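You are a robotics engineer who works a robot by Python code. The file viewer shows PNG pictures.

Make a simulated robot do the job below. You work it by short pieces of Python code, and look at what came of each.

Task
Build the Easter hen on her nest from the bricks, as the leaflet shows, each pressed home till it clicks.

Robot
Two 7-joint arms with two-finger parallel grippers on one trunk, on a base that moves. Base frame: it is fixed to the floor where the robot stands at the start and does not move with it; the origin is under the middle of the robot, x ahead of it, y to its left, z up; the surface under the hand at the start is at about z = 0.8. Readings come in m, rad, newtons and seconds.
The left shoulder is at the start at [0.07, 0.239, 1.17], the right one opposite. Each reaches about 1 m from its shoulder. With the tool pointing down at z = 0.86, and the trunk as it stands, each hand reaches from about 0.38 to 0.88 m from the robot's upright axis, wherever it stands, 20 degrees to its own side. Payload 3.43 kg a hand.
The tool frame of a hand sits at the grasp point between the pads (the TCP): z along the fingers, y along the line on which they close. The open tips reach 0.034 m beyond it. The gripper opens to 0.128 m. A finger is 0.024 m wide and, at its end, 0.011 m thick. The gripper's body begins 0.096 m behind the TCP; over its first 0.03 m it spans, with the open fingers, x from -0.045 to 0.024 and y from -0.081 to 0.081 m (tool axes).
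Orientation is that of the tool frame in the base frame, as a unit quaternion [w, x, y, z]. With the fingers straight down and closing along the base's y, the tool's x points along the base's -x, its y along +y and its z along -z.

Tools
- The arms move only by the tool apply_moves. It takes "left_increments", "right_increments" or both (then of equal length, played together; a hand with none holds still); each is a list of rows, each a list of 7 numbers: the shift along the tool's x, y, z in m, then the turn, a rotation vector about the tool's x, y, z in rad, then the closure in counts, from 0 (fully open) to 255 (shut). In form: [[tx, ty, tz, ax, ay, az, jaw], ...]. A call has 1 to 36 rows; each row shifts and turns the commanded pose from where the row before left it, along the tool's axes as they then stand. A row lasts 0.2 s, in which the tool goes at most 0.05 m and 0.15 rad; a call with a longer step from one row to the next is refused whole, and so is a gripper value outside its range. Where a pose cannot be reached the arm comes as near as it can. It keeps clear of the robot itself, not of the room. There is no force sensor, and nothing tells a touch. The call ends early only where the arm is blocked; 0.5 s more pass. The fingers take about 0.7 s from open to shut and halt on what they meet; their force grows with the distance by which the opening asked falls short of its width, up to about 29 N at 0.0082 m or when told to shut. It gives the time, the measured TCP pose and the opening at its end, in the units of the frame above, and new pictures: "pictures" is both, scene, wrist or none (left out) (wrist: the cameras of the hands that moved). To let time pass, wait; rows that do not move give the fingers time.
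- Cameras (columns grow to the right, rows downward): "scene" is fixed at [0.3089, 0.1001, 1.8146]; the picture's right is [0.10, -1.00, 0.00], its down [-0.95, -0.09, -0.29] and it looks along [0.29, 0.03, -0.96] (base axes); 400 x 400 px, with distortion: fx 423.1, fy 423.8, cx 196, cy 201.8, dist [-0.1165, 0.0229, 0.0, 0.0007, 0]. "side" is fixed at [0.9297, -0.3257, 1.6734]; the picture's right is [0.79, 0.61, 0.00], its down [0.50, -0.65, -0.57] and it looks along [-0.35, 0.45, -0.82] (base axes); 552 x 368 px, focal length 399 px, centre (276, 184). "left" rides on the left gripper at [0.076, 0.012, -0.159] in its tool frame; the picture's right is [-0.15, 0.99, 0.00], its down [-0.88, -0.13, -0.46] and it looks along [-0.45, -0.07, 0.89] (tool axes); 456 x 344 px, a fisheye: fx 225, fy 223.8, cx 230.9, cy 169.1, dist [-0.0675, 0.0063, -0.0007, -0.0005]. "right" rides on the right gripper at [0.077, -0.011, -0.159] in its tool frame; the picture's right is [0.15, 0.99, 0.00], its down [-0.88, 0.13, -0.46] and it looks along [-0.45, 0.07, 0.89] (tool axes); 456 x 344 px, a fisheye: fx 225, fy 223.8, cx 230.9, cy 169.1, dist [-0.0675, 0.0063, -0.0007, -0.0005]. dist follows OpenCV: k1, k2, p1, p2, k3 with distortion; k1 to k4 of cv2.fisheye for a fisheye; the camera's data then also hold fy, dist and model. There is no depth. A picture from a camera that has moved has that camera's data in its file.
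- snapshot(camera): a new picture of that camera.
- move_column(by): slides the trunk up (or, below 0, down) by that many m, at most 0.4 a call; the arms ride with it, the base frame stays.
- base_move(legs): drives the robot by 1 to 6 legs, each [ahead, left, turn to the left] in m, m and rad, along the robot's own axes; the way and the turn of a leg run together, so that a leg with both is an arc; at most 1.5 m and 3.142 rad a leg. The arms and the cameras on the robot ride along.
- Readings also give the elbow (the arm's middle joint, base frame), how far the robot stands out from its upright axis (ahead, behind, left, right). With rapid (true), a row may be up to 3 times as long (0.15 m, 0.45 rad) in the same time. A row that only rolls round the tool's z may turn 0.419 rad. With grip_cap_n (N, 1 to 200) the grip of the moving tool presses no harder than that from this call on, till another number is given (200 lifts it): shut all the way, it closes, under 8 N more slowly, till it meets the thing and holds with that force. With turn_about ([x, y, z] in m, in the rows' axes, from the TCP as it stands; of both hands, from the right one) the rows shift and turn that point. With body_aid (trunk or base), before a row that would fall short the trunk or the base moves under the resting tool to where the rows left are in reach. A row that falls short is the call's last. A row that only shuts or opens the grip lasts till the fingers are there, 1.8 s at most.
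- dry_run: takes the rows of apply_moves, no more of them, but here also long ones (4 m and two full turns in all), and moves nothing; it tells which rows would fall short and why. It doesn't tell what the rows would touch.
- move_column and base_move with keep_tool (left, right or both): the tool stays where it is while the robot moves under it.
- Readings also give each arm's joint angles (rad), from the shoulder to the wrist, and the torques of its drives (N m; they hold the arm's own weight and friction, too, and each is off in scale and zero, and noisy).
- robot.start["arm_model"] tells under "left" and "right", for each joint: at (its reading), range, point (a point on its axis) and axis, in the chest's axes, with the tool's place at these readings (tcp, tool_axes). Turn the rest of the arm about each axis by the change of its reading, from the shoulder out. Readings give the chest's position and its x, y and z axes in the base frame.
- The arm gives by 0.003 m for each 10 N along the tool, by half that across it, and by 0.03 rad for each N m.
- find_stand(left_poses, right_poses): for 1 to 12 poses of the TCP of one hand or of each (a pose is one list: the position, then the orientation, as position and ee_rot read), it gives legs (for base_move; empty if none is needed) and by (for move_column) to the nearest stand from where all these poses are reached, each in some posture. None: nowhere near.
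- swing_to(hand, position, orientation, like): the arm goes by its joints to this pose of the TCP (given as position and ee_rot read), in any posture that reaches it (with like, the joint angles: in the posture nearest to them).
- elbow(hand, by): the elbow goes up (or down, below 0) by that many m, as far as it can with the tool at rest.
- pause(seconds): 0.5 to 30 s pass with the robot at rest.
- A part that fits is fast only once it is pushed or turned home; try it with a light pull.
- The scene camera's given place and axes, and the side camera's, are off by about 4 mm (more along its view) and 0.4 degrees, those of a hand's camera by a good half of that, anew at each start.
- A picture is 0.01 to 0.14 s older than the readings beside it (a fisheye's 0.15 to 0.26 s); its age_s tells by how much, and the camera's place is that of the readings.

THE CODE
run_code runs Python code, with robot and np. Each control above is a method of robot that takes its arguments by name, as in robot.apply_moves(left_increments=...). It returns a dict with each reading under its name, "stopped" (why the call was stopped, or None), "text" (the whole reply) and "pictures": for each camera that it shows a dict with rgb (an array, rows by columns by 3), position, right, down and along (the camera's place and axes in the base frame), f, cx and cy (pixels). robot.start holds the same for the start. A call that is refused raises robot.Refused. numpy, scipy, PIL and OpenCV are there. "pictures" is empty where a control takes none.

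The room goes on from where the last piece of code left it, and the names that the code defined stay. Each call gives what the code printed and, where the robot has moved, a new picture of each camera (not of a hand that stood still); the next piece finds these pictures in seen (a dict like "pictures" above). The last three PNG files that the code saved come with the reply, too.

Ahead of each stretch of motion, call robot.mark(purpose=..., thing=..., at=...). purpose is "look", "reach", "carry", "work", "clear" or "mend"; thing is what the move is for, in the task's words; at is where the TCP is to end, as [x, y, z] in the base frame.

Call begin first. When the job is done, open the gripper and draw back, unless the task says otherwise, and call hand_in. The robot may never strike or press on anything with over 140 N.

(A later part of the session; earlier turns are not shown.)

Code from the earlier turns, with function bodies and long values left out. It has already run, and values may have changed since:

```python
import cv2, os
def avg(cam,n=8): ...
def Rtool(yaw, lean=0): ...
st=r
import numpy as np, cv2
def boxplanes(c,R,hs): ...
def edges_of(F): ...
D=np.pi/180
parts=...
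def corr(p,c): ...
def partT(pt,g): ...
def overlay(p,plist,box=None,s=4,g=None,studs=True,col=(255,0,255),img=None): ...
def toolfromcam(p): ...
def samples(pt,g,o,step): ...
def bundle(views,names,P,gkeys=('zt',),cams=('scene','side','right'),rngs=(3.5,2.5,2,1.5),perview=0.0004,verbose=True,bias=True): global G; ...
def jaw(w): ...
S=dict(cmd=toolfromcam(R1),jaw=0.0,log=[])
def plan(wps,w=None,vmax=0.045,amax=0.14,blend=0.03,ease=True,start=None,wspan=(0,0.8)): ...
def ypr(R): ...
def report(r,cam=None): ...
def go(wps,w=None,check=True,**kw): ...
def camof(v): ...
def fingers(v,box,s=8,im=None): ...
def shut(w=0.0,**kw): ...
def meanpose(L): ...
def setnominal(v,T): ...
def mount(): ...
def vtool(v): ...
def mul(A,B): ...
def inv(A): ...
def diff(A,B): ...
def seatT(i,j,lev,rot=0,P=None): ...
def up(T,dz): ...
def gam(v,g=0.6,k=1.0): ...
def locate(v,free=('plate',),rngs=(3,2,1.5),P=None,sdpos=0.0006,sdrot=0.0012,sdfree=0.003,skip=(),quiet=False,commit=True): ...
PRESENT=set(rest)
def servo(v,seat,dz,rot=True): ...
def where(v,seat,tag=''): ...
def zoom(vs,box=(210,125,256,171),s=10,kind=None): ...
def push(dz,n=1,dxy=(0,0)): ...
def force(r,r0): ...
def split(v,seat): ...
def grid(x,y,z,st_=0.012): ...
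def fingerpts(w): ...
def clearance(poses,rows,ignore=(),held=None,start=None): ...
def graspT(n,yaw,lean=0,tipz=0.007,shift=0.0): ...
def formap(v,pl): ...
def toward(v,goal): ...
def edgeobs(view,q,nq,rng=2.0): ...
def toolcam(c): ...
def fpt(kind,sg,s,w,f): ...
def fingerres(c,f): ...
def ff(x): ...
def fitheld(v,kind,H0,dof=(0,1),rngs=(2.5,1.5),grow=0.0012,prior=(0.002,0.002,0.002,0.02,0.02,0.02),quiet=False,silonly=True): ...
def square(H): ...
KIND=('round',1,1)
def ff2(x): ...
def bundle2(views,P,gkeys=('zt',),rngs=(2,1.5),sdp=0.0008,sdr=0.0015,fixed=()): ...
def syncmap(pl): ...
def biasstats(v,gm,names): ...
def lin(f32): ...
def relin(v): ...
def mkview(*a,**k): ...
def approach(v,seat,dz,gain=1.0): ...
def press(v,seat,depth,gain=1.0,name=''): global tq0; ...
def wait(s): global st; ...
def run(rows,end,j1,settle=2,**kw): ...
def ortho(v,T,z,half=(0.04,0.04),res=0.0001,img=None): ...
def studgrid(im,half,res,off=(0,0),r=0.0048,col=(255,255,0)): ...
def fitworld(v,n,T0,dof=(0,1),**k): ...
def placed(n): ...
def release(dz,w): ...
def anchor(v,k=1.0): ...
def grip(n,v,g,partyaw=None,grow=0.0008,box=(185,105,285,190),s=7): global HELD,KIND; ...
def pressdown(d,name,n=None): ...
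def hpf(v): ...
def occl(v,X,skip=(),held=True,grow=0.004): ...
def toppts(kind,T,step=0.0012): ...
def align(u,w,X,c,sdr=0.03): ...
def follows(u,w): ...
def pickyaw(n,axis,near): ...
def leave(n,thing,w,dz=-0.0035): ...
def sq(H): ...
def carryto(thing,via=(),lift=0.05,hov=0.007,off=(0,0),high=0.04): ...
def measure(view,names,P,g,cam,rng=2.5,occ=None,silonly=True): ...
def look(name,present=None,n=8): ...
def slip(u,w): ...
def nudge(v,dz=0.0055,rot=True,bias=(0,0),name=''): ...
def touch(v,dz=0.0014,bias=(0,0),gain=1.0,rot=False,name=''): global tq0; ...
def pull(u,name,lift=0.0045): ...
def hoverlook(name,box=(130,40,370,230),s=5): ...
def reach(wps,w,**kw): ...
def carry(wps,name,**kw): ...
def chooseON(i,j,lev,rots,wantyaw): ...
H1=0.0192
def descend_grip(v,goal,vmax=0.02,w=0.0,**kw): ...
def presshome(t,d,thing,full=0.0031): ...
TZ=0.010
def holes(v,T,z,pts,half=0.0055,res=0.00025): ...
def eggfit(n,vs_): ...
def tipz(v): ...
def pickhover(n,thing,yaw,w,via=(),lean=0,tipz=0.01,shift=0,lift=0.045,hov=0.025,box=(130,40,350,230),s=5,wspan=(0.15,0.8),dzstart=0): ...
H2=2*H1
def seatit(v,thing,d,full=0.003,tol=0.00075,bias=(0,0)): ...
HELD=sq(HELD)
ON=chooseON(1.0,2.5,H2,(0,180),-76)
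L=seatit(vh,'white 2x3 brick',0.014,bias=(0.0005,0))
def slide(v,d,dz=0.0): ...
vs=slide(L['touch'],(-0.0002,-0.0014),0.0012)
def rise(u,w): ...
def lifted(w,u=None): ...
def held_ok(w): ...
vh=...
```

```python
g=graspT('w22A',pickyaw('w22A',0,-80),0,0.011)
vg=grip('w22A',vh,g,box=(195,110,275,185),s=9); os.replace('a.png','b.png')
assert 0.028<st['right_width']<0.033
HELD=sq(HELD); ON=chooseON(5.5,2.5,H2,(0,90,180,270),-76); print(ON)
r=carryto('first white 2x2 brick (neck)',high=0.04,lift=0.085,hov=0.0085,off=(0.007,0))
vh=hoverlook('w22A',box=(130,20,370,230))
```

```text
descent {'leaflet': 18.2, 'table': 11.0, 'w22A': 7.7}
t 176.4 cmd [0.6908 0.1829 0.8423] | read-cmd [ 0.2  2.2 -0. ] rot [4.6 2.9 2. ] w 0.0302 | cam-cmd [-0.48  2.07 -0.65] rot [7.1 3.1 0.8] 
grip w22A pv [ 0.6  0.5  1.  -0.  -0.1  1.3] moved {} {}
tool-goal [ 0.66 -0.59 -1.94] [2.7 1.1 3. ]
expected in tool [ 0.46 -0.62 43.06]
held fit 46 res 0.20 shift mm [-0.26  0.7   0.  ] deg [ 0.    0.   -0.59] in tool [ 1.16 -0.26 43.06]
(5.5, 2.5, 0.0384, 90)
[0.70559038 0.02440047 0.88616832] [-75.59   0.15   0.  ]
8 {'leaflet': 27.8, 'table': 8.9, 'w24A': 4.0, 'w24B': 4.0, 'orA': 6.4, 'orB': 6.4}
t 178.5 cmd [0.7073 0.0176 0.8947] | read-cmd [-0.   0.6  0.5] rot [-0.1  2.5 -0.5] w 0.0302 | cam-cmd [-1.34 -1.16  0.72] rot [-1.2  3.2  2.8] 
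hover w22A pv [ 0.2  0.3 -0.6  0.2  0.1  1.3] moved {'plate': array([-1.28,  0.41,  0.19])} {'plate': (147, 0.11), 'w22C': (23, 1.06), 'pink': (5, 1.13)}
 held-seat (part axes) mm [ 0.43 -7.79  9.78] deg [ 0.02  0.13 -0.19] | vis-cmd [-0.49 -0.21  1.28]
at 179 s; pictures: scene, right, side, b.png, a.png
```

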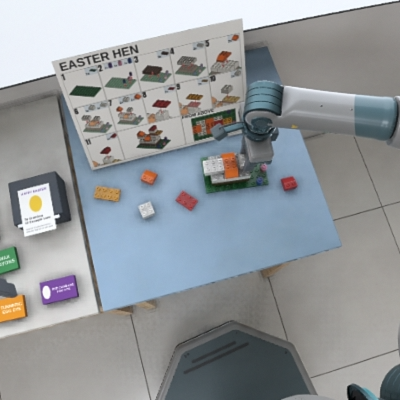

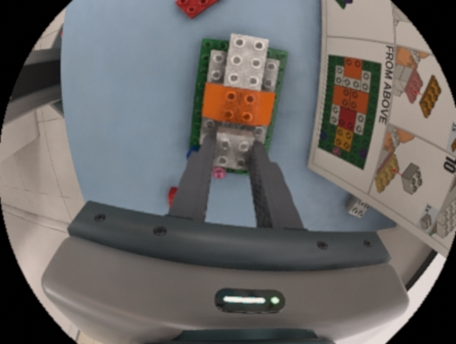

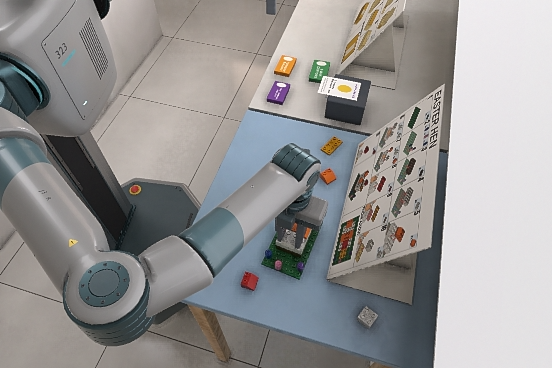

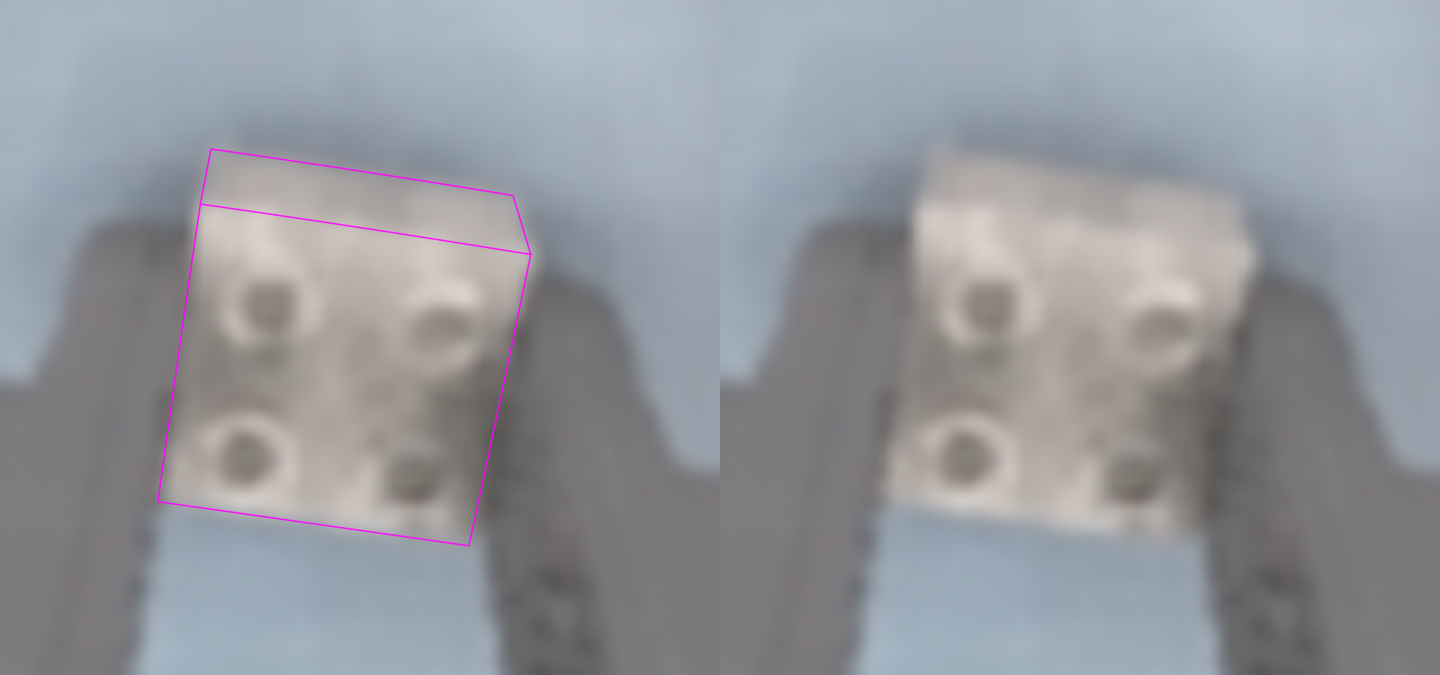

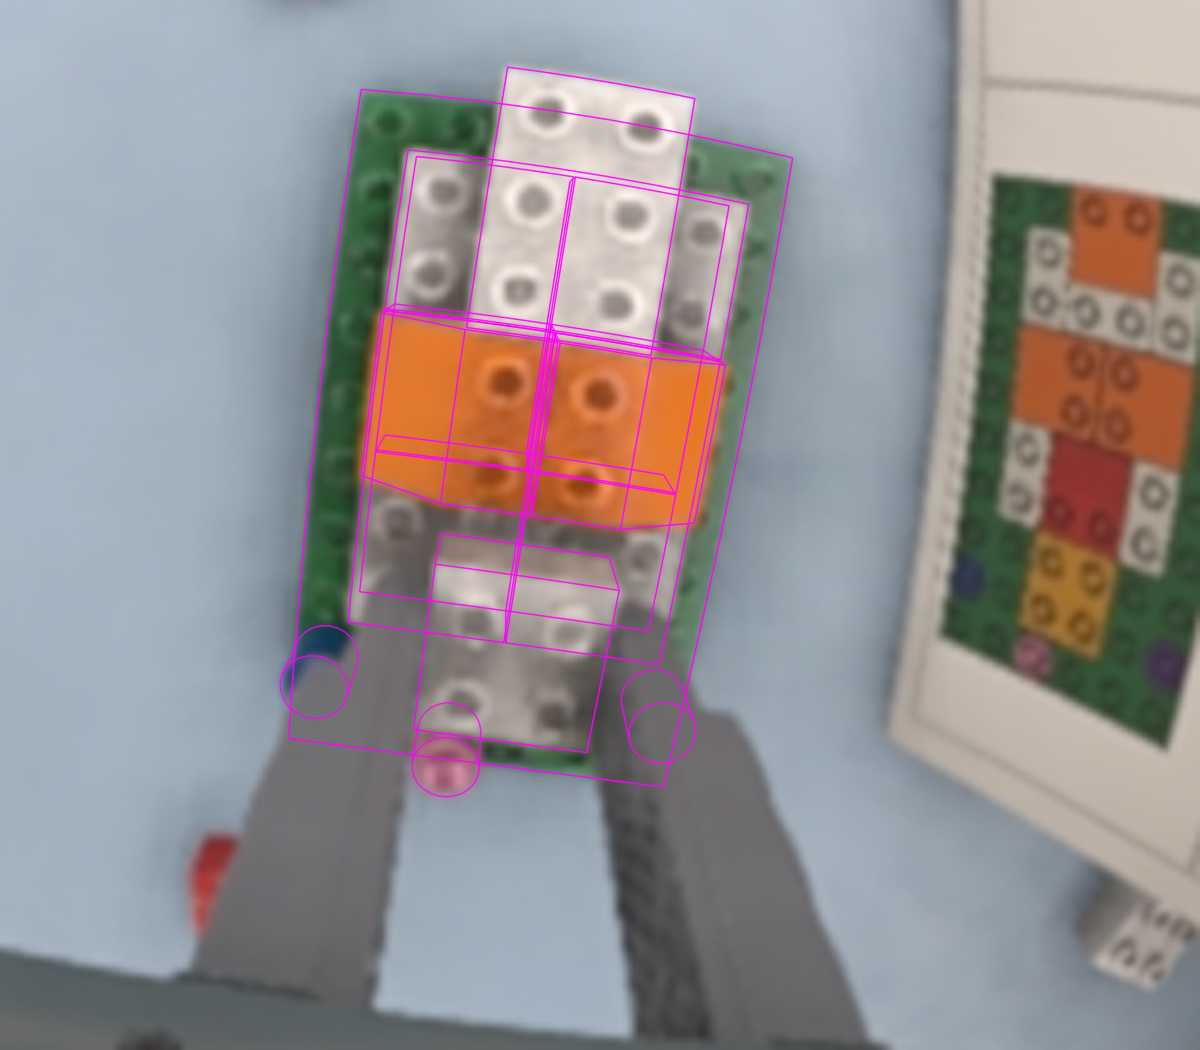

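```python
def presshome(t,d,thing,full=0.003):
    u=pressdown(d,thing); o=follows(t,u); u['travel']=o['model'][2]; L['pressed']=u
    if u['e'][2]<0.0009 and u['travel']>full:
        w=pull(u,thing,0.0035); print('rise',round(rise(u,w)*1000,2)); return u,w
    return u,None
def seatit(v,thing,d,full=0.003,tol=0.00075,bias=(0,0)):
    robot.mark(purpose='work',thing='press the %s home'%thing,at=[float(a) for a in mul(seatT(*ON),inv(HELD))[0]])
    L.clear(); L['hover']=v
    if np.hypot(*v['e'][:2])>0.0013 or abs(v['r'][2])>0.8*D: v=L['near']=nudge(v,dz=0.0068,bias=bias)
    if np.hypot(*v['e'][:2])>0.0018: return
    v=L['touch']=touch(v,gain=0.9,bias=bias,dz=0.002)
    if np.hypot(*v['e'][:2])>tol: return
    L['pressed'],L['pull']=presshome(v,d,thing,full)
seatit(vh,'first white 2x2 brick (neck)',0.014,bias=(0,0.0004))
```

```text
t 179.7 cmd [0.7048 0.0254 0.8917] | read-cmd [-0.6 -0.2 -1.2] rot [ 4.5  1.2 -1.1] w 0.0302 | cam-cmd [ 0.05 -0.32 -0.3 ] rot [ 4.1  2.6 -1.4] 
near  pv [-0.7 -0.2 -0.4  0.   0.4  1.7] moved {'plate': array([-0.35,  0.77, -0.38])} {'plate': (140, 0.17), 'w22C': (22, 0.53)}
 held-seat (part axes) mm [-0.1  -0.08  5.04] deg [ 0.25 -0.16  0.23] | vis-cmd [-1.   -0.18 -0.48]
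t 180.7 cmd [0.7047 0.0258 0.8886] | read-cmd [-1.   1.1 -0.4] rot [2.9 2.4 1.8] w 0.0302 | cam-cmd [-1.41 -0.55  1.92] rot [1.9 1.8 0.1] 
touch  pv [ 0.5 -0.1  0.3 -0.3  0.1  1.4] moved {'plate': array([0.13, 1.08, 0.09])} {'plate': (139, 0.16), 'w24A': (2, 0.92)}
 held-seat (part axes) mm [-0.06 -0.31  2.93] deg [ 0.13 -0.1   0.27] | vis-cmd [-0.71  0.37  0.45]
force [-0.8 -1.9  4.8]
t 181.9 cmd [0.7047 0.0258 0.8746] | read-cmd [ 0.2 -0.5 10.6] rot [ 4.5  1.2 -1.1] w 0.0302 | cam-cmd [ 0.03 -1.72 11.16] rot [ 3.6 -0.2 -1.1] 
pressed first white 2x2 brick (neck) pv [ 1.3  0.  -0.  -0.3  1.7 -1.2] moved {'plate': array([ 2.32, -0.9 ,  0.06])} {'plate': (139, 0.11)}
 held-seat (part axes) mm [-0.01 -0.31 -0.6 ] deg [ 0.2  -0.22  0.27] | vis-cmd [ 1.6  -0.58 10.92]
pressed first white 2x2 brick (neck) vs table [-0.14 -0.27 -1.16] vs model [-0.02 -0.29 -0.52]
force [-2.4 -4.7 26.9]
  model moved in the picture by mm [-0.11 -0.07  3.42] mrad [-1.7  0.1 -1.1] 5489
  table moved in the picture by mm [ 0.03 -0.47  2.71] mrad [ 5.3  2.7 -0.3] 615
t 183.0 cmd [0.7047 0.0258 0.8895] | read-cmd [-1.8  1.1 -0.6] rot [ 4.1  4.  -1. ] w 0.0302 | cam-cmd [-1.85  0.96 -0.98] rot [ 1.7  2.4 -1.8] 
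force [-0.9  0.3 -0.7]
  model moved in the picture by mm [0.   0.   0.01] mrad [ 0.1 -0.5  0. ] 5626
  table moved in the picture by mm [-0.66 -1.5  -2.71] mrad [ 6.  -6.  -2.2] 505
rise 3.23
at 183 s; pictures: scene, right, side
```

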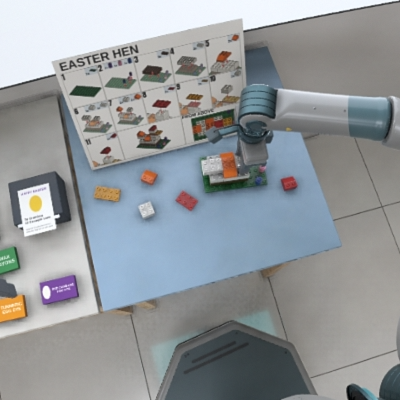

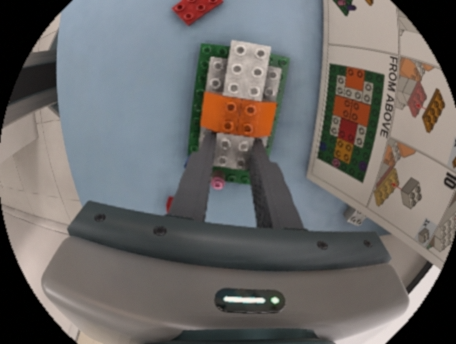

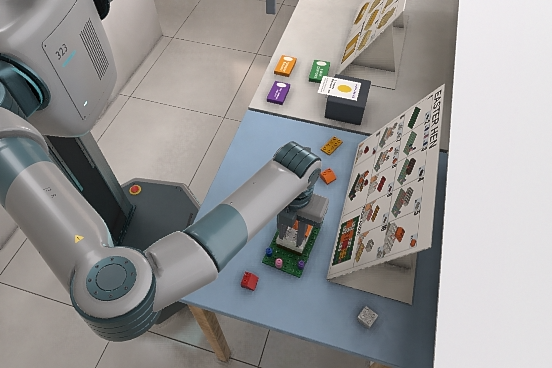

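```python
assert held_ok(L['pull'])
parts['w22A']['on']=ON; parts['w22A']['T']=seatT(*ON); PRESENT.add('w22A')
Sj=S['jaw']; S['jaw']=jaw(0.044); s0=up(S['cmd'],-0.004)
for lean in (12,16,20,25):
    g=graspT('w22C',pickyaw('w22C',0,-90),lean,0.005+0.012*np.sin(lean*D))
    rows,end,j1,ps=plan([up(s0,0.04),((0.80,-0.07,0.92),Rtool(-88,lean*0.8)),((0.91,-0.05,0.90),g[1]),up(g,0.045),up(g,0.02),g],0.046,start=s0,blend=0.025)
    print(lean,len(rows),{k:(float(e[0]),e[1]) for k,e in clearance(ps,rows,start=s0).items()},robot.dry_run(right_increments=rows)['text'])
S['jaw']=Sj
```

```text
12 10 {'leaflet': (-1.0, 9), 'table': (5.0, 9), 'w24A': (11.8, 0), 'w24B': (11.7, 0), 'w22A': (5.1, 0), 'w22C': (7.2, 8), 'orA': (5.2, 0), 'orB': (5.4, 0)} every row is in reach
16 10 {'leaflet': (11.6, 9), 'table': (5.0, 9), 'w24A': (11.8, 0), 'w24B': (11.6, 0), 'w22A': (5.1, 0), 'w22C': (7.2, 8), 'orA': (5.2, 0), 'orB': (5.4, 0)} every row is in reach
20 10 {'leaflet': (20.3, 9), 'table': (5.0, 9), 'w24A': (11.7, 0), 'w24B': (11.6, 0), 'w22A': (5.1, 0), 'w22C': (7.2, 9), 'orA': (5.2, 0), 'orB': (5.4, 0)} every row is in reach
25 10 {'leaflet': (35.9, 8), 'table': (5.0, 9), 'w24A': (11.7, 0), 'w24B': (11.6, 0), 'w22A': (5.1, 0), 'w22C': (7.2, 9), 'orA': (5.2, 0), 'orB': (5.3, 0)} every row is in reach
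at 183 s; pictures: scene, side
```

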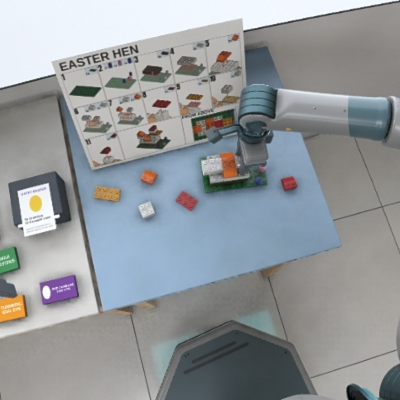

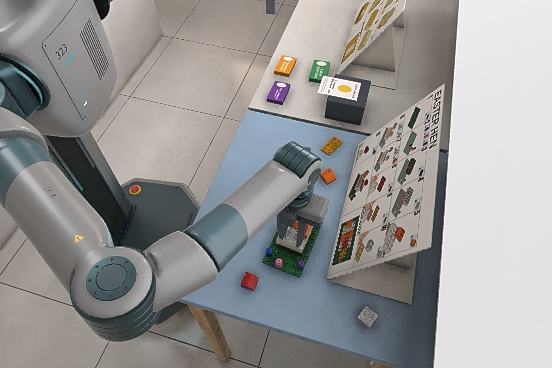

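```python
leave('w22A','first white 2x2 brick (neck)',0.044,dz=-lifted(L['pull'])-0.0012)
LEAN=22; TZL=0.0055+0.012*np.sin(LEAN*D); gy=pickyaw('w22C',0,-90)
g=graspT('w22C',gy,LEAN,TZL,0.003)
vh=pickhover('w22C','second white 2x2 brick (neck)',gy,0.048,tipz=TZL,lean=LEAN,shift=0.003,lift=0.04,via=[((0.80,-0.07,0.92),Rtool(-88,18)),((0.91,-0.05,0.90),g[1])])
```

```text
t 183.6 cmd [0.7047 0.0258 0.8854] | read-cmd [ 0.4  2.1 -0.5] rot [ 1.3  3.6 -3.9] w 0.0445 | cam-cmd [-1.15  0.29  0.18] rot [ 0.3  2.5 -0.3] 
9 {'leaflet': 28.2, 'w24A': 12.0, 'w24B': 11.8, 'w22A': 5.2, 'w22C': 8.2, 'orA': 5.3, 'orB': 5.5}
t 186.9 cmd [ 0.9309 -0.0161  0.8648] | read-cmd [0.8 1.8 0.1] rot [3.4 1.6 0.9] w 0.0484 | cam-cmd [ 0.71  0.8  -1.44] rot [ 0.6  3.4 -0.2] 
hover w22C pv [ 0.3  0.3  0.7 -1.   0.4 -0.2] moved {'w22C': array([-0.83,  0.62, -0.45]), 'plate': array([-2.96,  3.01,  0.09])} {'plate': (117, 0.13), 'w22C': (55, 0.17), 'orB': (1, 0.73)}
vis-cmd [ 1.15  0.8  -1.31] [1.  2.  0.5]
at 187 s; pictures: scene, right, side, a.png
```

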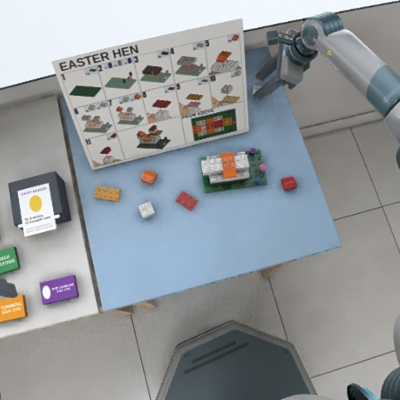

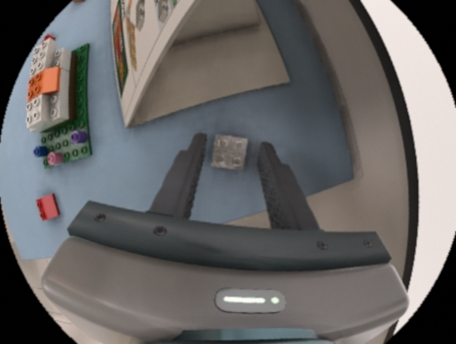

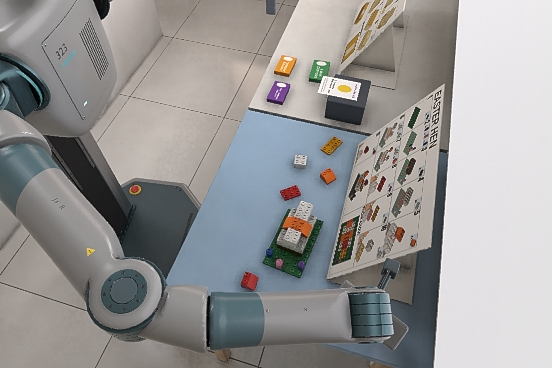

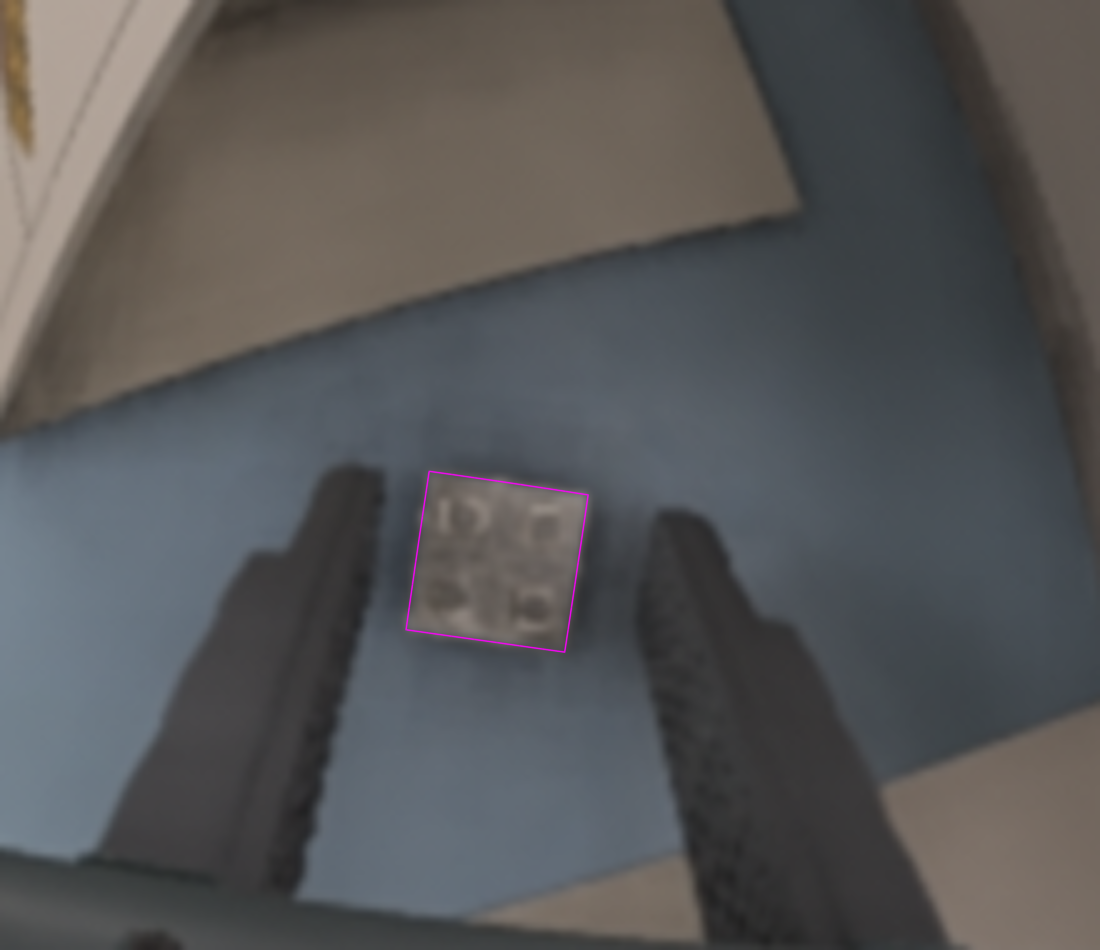

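```python
def sceneplate(skip=()):
    p=avg('scene',4); v=mkview(p,'scene',set(PRESENT),name='scene'); v['pv']=np.zeros(6)
    locate(v,sdpos=1e-6,sdrot=1e-6,sdfree=0.01,skip=[n for n in parts if n!='plate' and 'on' not in parts[n]]+list(skip),rngs=(2.5,1.5,1.2)); print(round(parts['plate']['x'],4),round(parts['plate']['y'],4),round(parts['plate']['yaw']/D,2)); return v
vsn=sceneplate()
H3=3*H1
g=graspT('w22C',pickyaw('w22C',0,-90),LEAN,TZL,0.003)
vg=grip('w22C',vh,g,box=(195,110,275,185),s=9); os.replace('a.png','b.png')
assert 0.028<st['right_width']<0.033
HELD=sq(HELD); ON=chooseON(5.5,2.5,H3,(0,90,180,270),-76); print(ON)
s0=S['cmd']
r=carryto('second white 2x2 brick (neck)',high=0.028,lift=0.045,hov=0.0085,via=[((0.90,-0.05,0.90),s0[1]),((0.78,-0.04,0.925),s0[1])])
vh=hoverlook('w22C',box=(130,20,370,230))
```

```text
scene pv [-0.  0.  0.  0. -0.  0.] moved {'plate': array([ 1.31, -0.57, -0.02])} {'plate': (92, 0.22)}
0.7002 0.0449 -75.55
descent {'leaflet': 23.1, 'table': 5.5, 'w22C': 6.4}
t 188.4 cmd [ 0.9289 -0.0163  0.8411] | read-cmd [ 0.1  1.7 -1.8] rot [ 1.4  5.6 -0.5] w 0.0309 | cam-cmd [ 0.39  0.47 -1.35] rot [ 1.4  6.1 -0.4] 
grip w22C pv [ 1.2  0.2 -0.  -0.3  0.3  0.5] moved {} {'w22A': (34, 0.48)}
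tool-goal [ 0.4   0.12 -0.15] [ 0.1  3.4 -1.4]
expected in tool [-6.6  -0.26 41.95]
held fit 29 res 0.18 shift mm [-0.12  0.13  0.  ] deg [0. 0. 0.] in tool [-6.48 -0.12 42.  ]
(5.5, 2.5, 0.0576, 90)
[0.70688715 0.02001839 0.90367616] [-75.55  21.99   0.  ]
9 {'leaflet': 27.6, 'table': 9.6, 'w22A': 4.0, 'orA': 4.0, 'orB': 4.0}
t 190.8 cmd [0.7069 0.02   0.9122] | read-cmd [-0.9  1.9 -0.3] rot [ 4.7  2.3 -0.4] w 0.0309 | cam-cmd [-0.98  0.67 -0.97] rot [1.8 0.6 0.2] 
hover w22C pv [ 0.5  0.9 -0.  -1.6  0.5  0.1] moved {'plate': array([-0.51, -0.54, -0.11])} {'plate': (97, 0.14), 'pink': (2, 1.33)}
 held-seat (part axes) mm [0.78 0.86 8.04] deg [ 0.11 -0.01  0.09] | vis-cmd [ 0.02  0.4  -0.48]
at 191 s; pictures: scene, right, side, b.png, a.png
```

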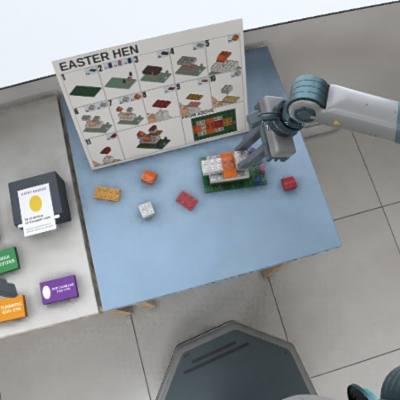

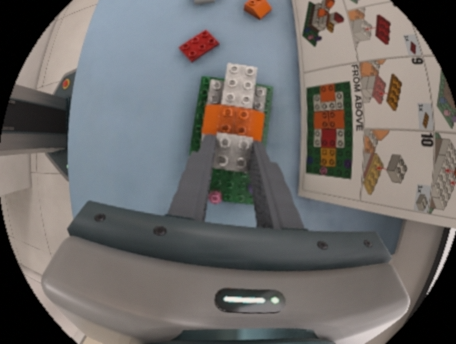

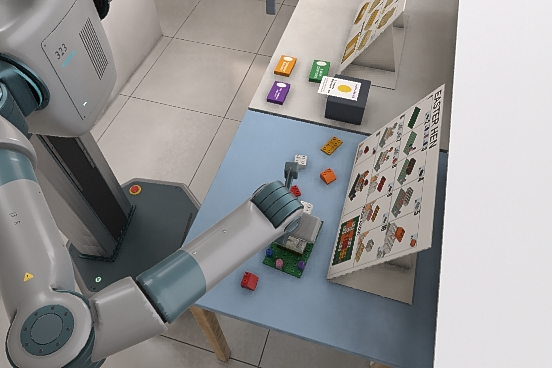

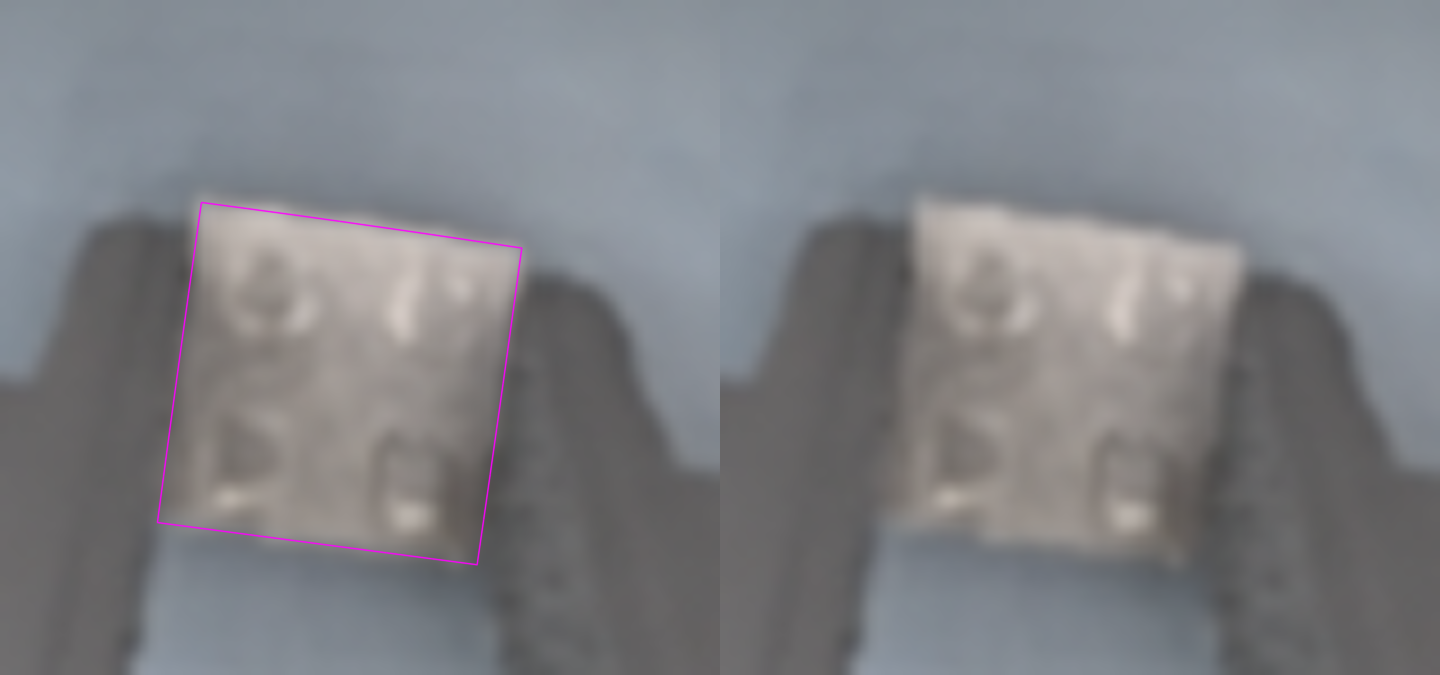

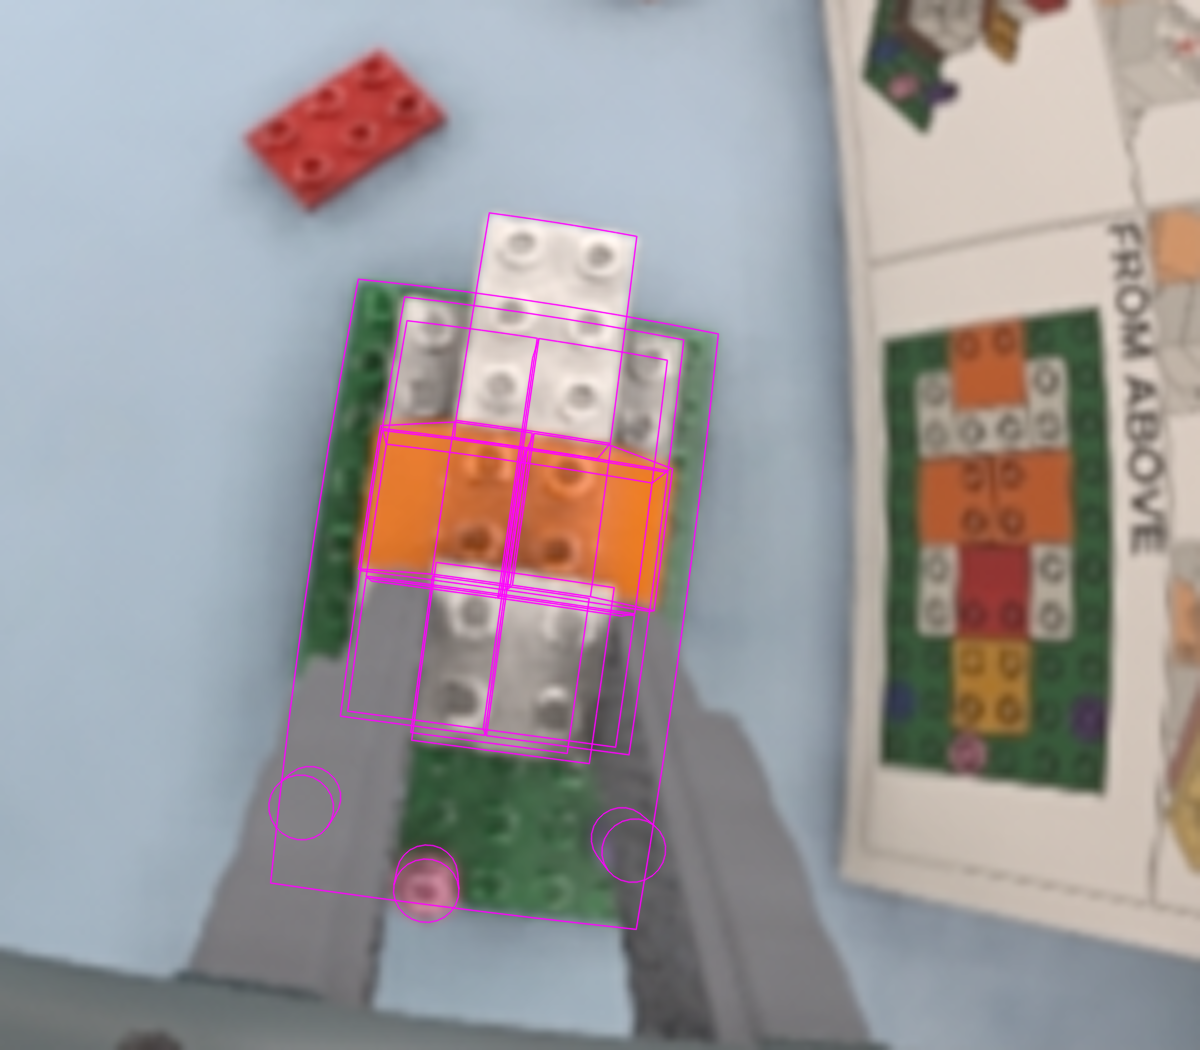

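```python
seatit(vh,'second white 2x2 brick (neck)',0.014)
```

```text
t 192.0 cmd [0.7064 0.0191 0.9061] | read-cmd [-0.8  1.4  1.2] rot [ 7.2  2.8 -2. ] w 0.0309 | cam-cmd [0.07 0.12 0.3 ] rot [ 7.   2.4 -0.6] 
touch  pv [-0.4  0.5  0.6 -1.   0.1 -0.3] moved {'plate': array([-0.21, -0.21, -0.13])} {'plate': (82, 0.15), 'pink': (2, 1.21)}
 held-seat (part axes) mm [-0.18  0.09  2.68] deg [0.37 0.04 0.18] | vis-cmd [-0.41 -0.04  0.15]
force [ 1.4 -1.4  2. ]
t 193.1 cmd [0.7064 0.0191 0.8921] | read-cmd [-1.4  0.4 11.7] rot [11.8  1.8 -0.9] w 0.0309 | cam-cmd [-0.29  0.28 10.79] rot [8.9 2.3 0.4] 
pressed second white 2x2 brick (neck) pv [ 0.2  0.5  0.4 -0.6  0.1  0.2] moved {'plate': array([0.02, 0.02, 0.04])} {'plate': (83, 0.14), 'pink': (1, 1.22)}
 held-seat (part axes) mm [-0.19  0.06 -0.57] deg [ 0.57 -0.05  0.18] | vis-cmd [-0.41 -0.19 10.87]
pressed second white 2x2 brick (neck) vs table [-0.23  0.23 -0.86] vs model [-0.21 -0.1  -0.7 ]
force [-1.2 -4.6 22.9]
  model moved in the picture by mm [-0.12 -0.02  3.15] mrad [-3.1  0.4 -1.7] 5073
  table moved in the picture by mm [1.47 0.13 3.67] mrad [-6.5  9.   4.7] 1381
t 194.2 cmd [0.7064 0.0191 0.9071] | read-cmd [-0.1  2.2 -0.4] rot [3.3 0.4 0.5] w 0.0309 | cam-cmd [-0.88  0.23 -1.4 ] rot [ 3.6  2.1 -0.4] 
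force [ 0.8 -0.3 -1.7]
  model moved in the picture by mm [0.03 0.01 0.05] mrad [ 0.8 -0.2  0.9] 5097
  table moved in the picture by mm [ 0.17 -0.58 -0.88] mrad [ 1.2 -1.4  1.6] 1352
rise 2.82
at 194 s; pictures: scene, right, side
```

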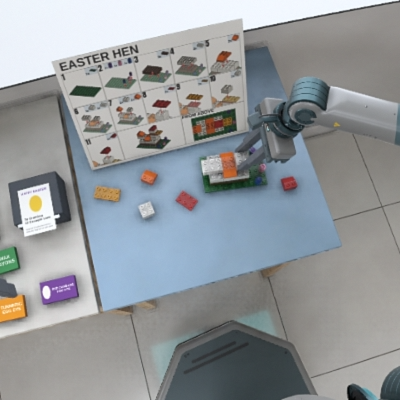

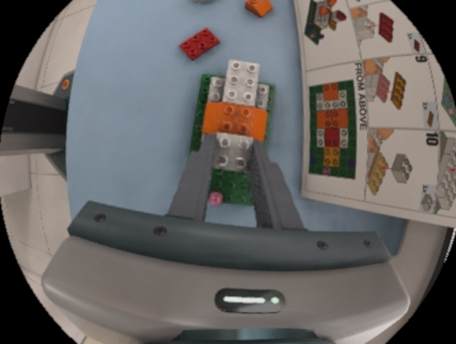

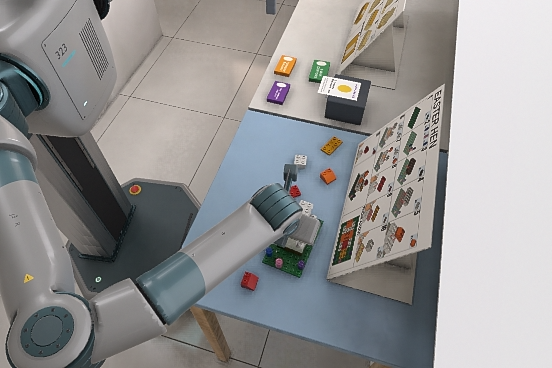

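```python
assert held_ok(L['pull'])
leave('w22C','second white 2x2 brick (neck)',0.044,dz=-0.004)
vh=pickhover('orC','third orange slope (tail)',pickyaw('orC',1,-17),0.048,tipz=0.007,shift=-0.005,lift=0.035,via=[((0.665,0.14,0.935),Rtool(-40,5))],hov=0.027)
```

```text
t 195.1 cmd [0.7064 0.0191 0.9031] | read-cmd [ 0.7  0.9 -1.1] rot [ 3.2  0.9 -2.2] w 0.0436 | cam-cmd [-0.47  0.49  0.21] rot [ 2.3  2.1 -1.2] 
10 {'leaflet': 32.9, 'w22A': 8.0, 'w22C': 5.7, 'orA': 13.3, 'orB': 13.0, 'orC': 10.3}
t 197.5 cmd [0.6653 0.252  0.8663] | read-cmd [-0.9  1.6  2.6] rot [ 0.6  3.9 -3.1] w 0.0478 | cam-cmd [0.05 0.79 1.42] rot [ 0.7  4.8 -2.6] 
hover orC pv [-0.4 -0.4 -0.7  0.2 -0.5 -1.1] moved {'orC': array([ 0.07, -0.02,  1.46]), 'plate': array([ 0.52,  0.86, -0.2 ])} {'plate': (85, 0.12), 'brA': (2, 1.44), 'brB': (1, 0.59), 'brC': (20, 1.1), 'orC': (72, 0.15)}
vis-cmd [-1.23  0.84  2.45] [-0.2  4.7 -2.1]
at 198 s; pictures: scene, right, side, a.png
```

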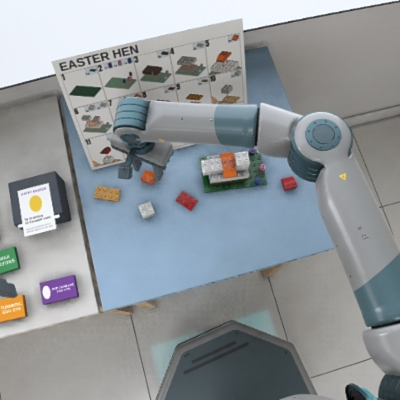

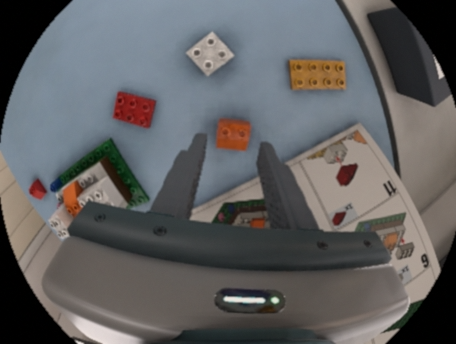

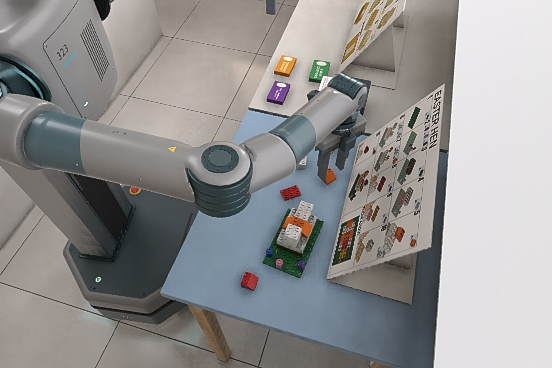

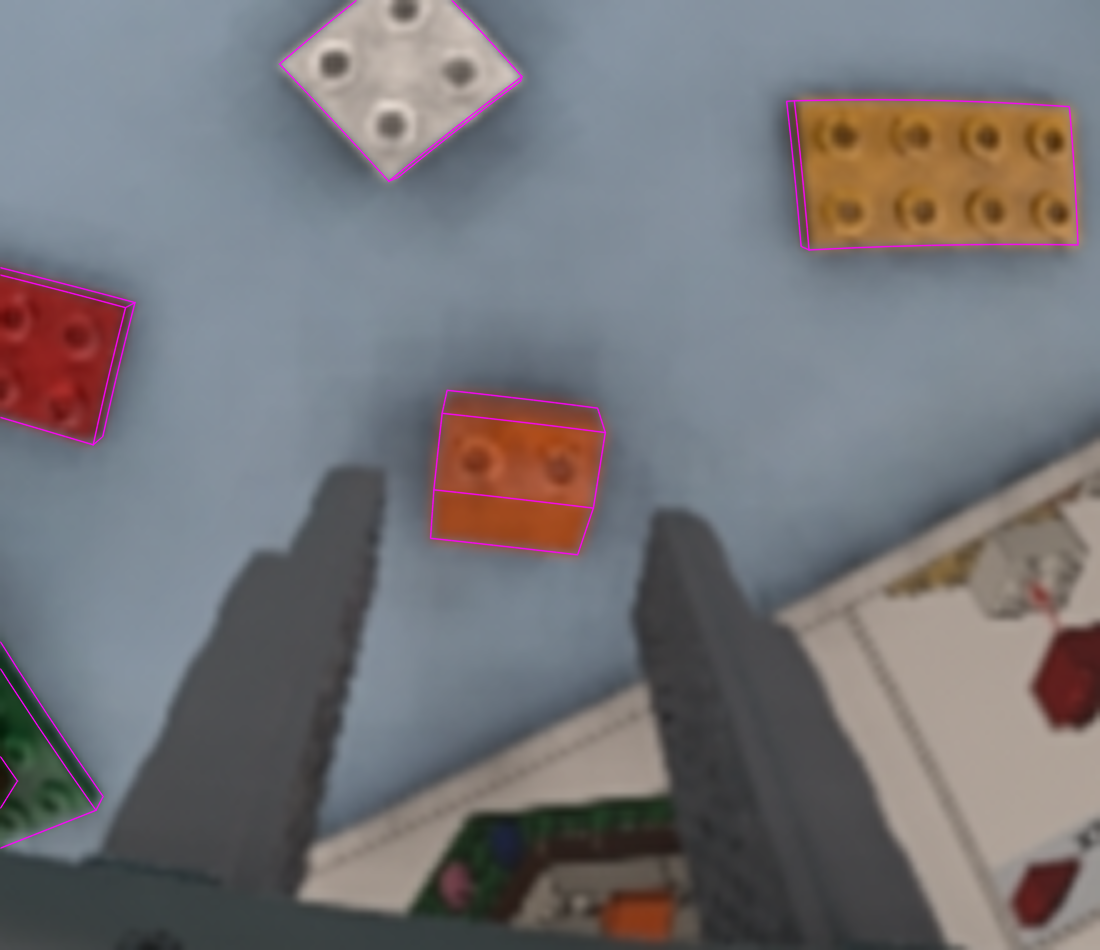

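```python
g=graspT('orC',pickyaw('orC',1,-17),0,0.007,-0.005)
vg=grip('orC',vh,g,box=(195,105,275,180),s=9); os.replace('a.png','b.png')
assert 0.028<st['right_width']<0.033
Hn=fitheld(vg,KIND,HELD,dof=(0,),silonly=False)
HELD=sq(meanpose([HELD,Hn])); ON=(0.5,2.5,H3,0)
r=carryto('third orange slope (tail)',high=0.028,lift=0.07,hov=0.0085,via=[((0.665,0.19,0.93),Rtool(-40))])
vh=hoverlook('orC',box=(130,40,370,230))
```

```text
descent {'leaflet': 23.8, 'table': 7.0, 'orC': 7.7}
t 199.9 cmd [0.6668 0.2513 0.8369] | read-cmd [-0.4  1.9  0.1] rot [-0.8  0.7 -2.4] w 0.0305 | cam-cmd [1.07 0.71 1.25] rot [-3.5 -2.8 -2.3] 
grip orC pv [ 0.2 -1.3 -0.   0.5 -0.8  1.9] moved {} {}
tool-goal [ 0.51  0.71 -2.33] [-1.7 -5.2 -2.3]
expected in tool [ 5.5  -0.83 38.64]
held fit 50 res 0.24 shift mm [-0.38 -0.2   0.  ] deg [0.   0.   0.15] in tool [ 5.88 -0.2  38.63]
held fit 72 res 0.23 shift mm [-0.23  0.    0.  ] deg [0. 0. 0.] in tool [ 6.11 -0.2  38.63]
[0.68615667 0.10153812 0.9009761 ] [-75.95  -0.32   0.  ]
11 {'leaflet': 27.8, 'table': 8.2, 'w23': 4.0, 'orA': 14.2, 'orB': 14.2}
t 202.6 cmd [0.6862 0.1015 0.9095] | read-cmd [ 0.4 -0.3 -0.1] rot [-0.6  3.4 -4.2] w 0.0305 | cam-cmd [0.42 0.13 1.34] rot [ 1.6  3.3 -3.8] 
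hover orC pv [-0.   0.2 -0.4 -0.5  0.  -0.2] moved {'plate': array([ 0.04, -0.36,  0.17])} {'plate': (83, 0.14), 'w22C': (10, 0.72), 'orB': (11, 0.64)}
 held-seat (part axes) mm [-0.12  0.54  9.65] deg [-0.18  0.05 -0.39] | vis-cmd [ 0.45 -0.17  1.14]
at 203 s; pictures: scene, right, side, b.png, a.png
```

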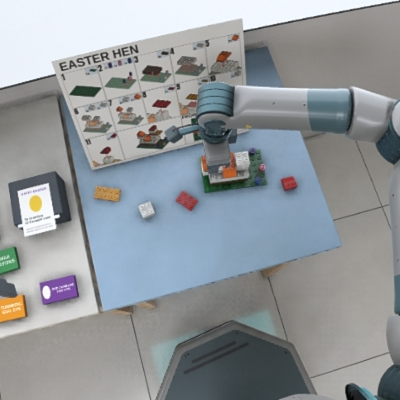

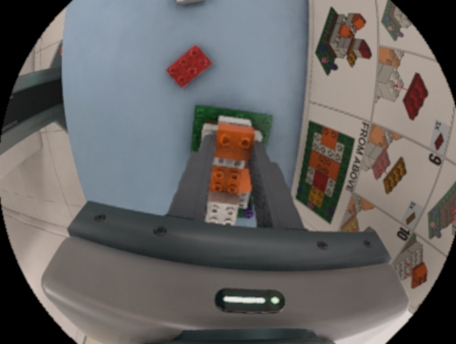

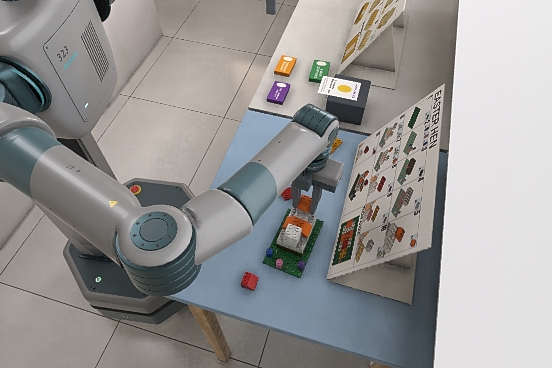

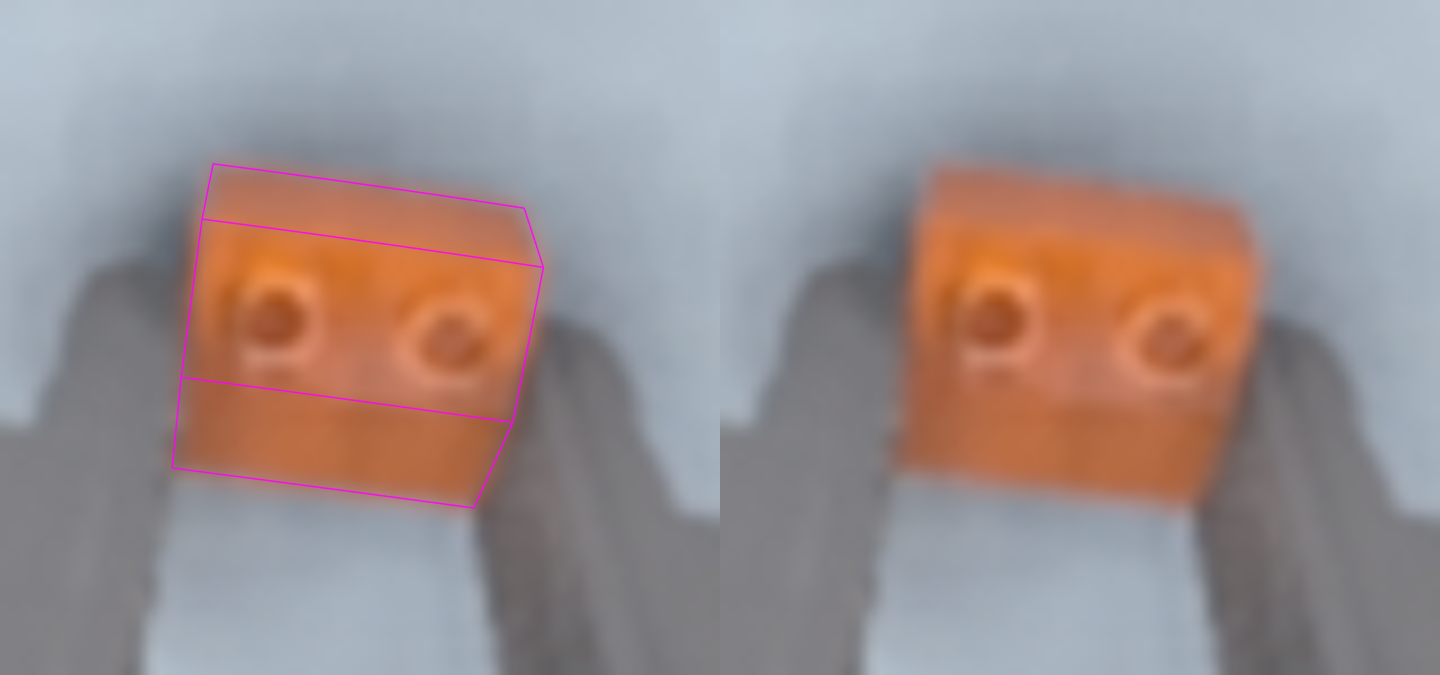

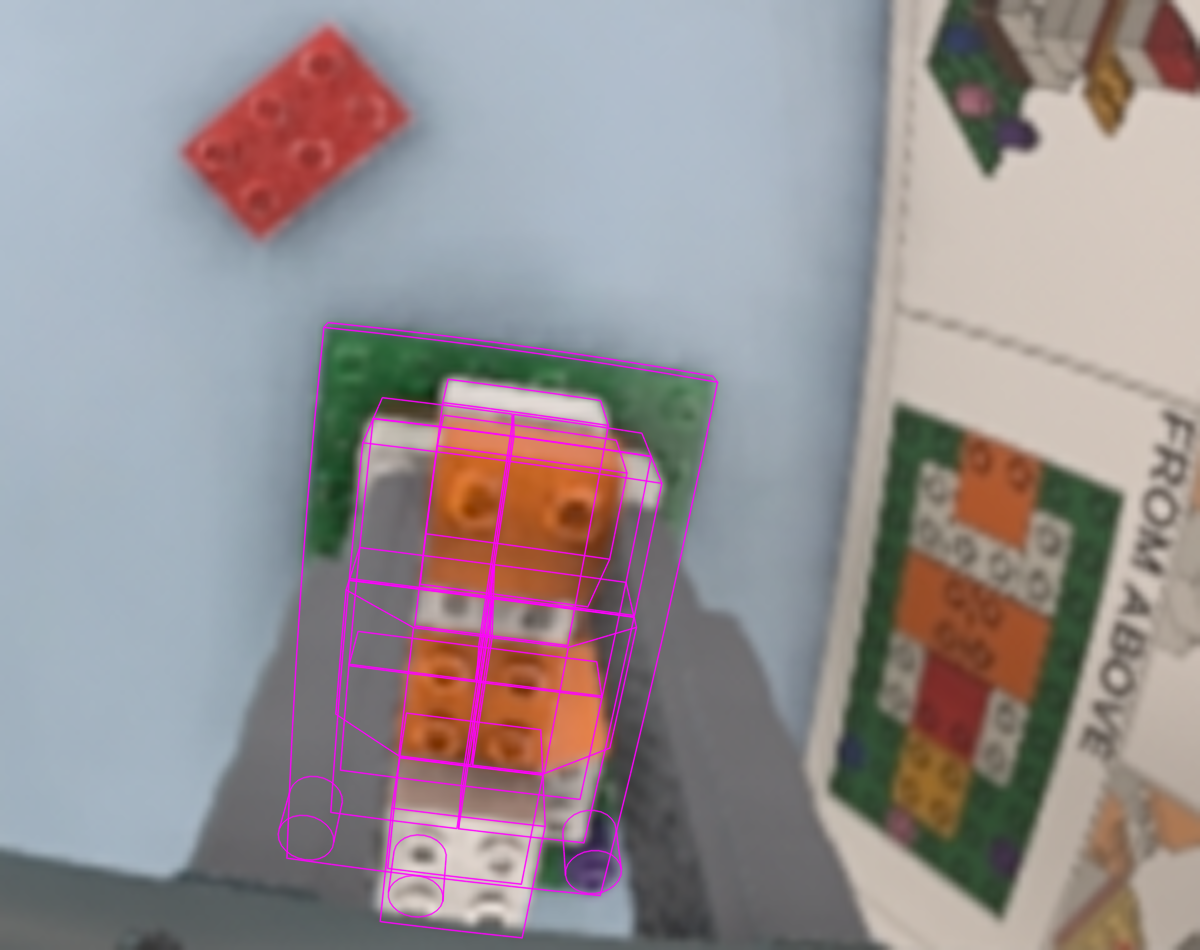

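```python
seatit(vh,'third orange slope (tail)',0.013)
print(L.keys())
print(held_ok(L['pull']) if 'pull' in L else None)
```

```text
t 203.9 cmd [0.6857 0.1013 0.9018] | read-cmd [-0.   0.5  2.6] rot [3.8 2.6 0.2] w 0.0305 | cam-cmd [ 0.44 -0.28  3.25] rot [-0.1  2.  -2.5] 
touch  pv [ 0.2 -0.3  0.6 -0.4  0.1  0. ] moved {'plate': array([0.28, 0.64, 0.33])} {'plate': (83, 0.16), 'brC': (2, 1.02), 'orB': (8, 0.86)}
 held-seat (part axes) mm [0.25 0.09 3.16] deg [-0.09  0.11 -0.57] | vis-cmd [0.42 0.08 2.3 ]
force [-1.4 -1.   7.5]
t 205.0 cmd [0.6857 0.1013 0.8888] | read-cmd [ 0.1  1.  13.1] rot [2.6 1.  0.2] w 0.0305 | cam-cmd [-0.74 -0.53 12.3 ] rot [ 2.7 -0.1 -2.5] 
pressed third orange slope (tail) pv [ 0.5 -0.   0.7 -0.5  0.4  0.1] moved {'plate': array([0.21, 0.13, 0.12])} {'plate': (82, 0.16), 'brC': (8, 0.61), 'orB': (11, 0.91)}
 held-seat (part axes) mm [ 0.29 -0.01  0.01] deg [ 0.04  0.13 -0.68] | vis-cmd [ 0.32  0.09 12.14]
pressed third orange slope (tail) vs table [ 0.3  -0.02 -0.06] vs model [ 0.04 -0.43  0.14]
force [-1.7 -4.9 28.6]
  model moved in the picture by mm [0.1  0.12 2.87] mrad [-5.1  3.1 -2.9] 2086
  table moved in the picture by mm [ 0.11 -0.08  4.03] mrad [2.5 0.2 1. ] 1148
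dict_keys(['hover', 'touch', 'pressed', 'pull'])
False
at 205 s; pictures: scene, right, side
```

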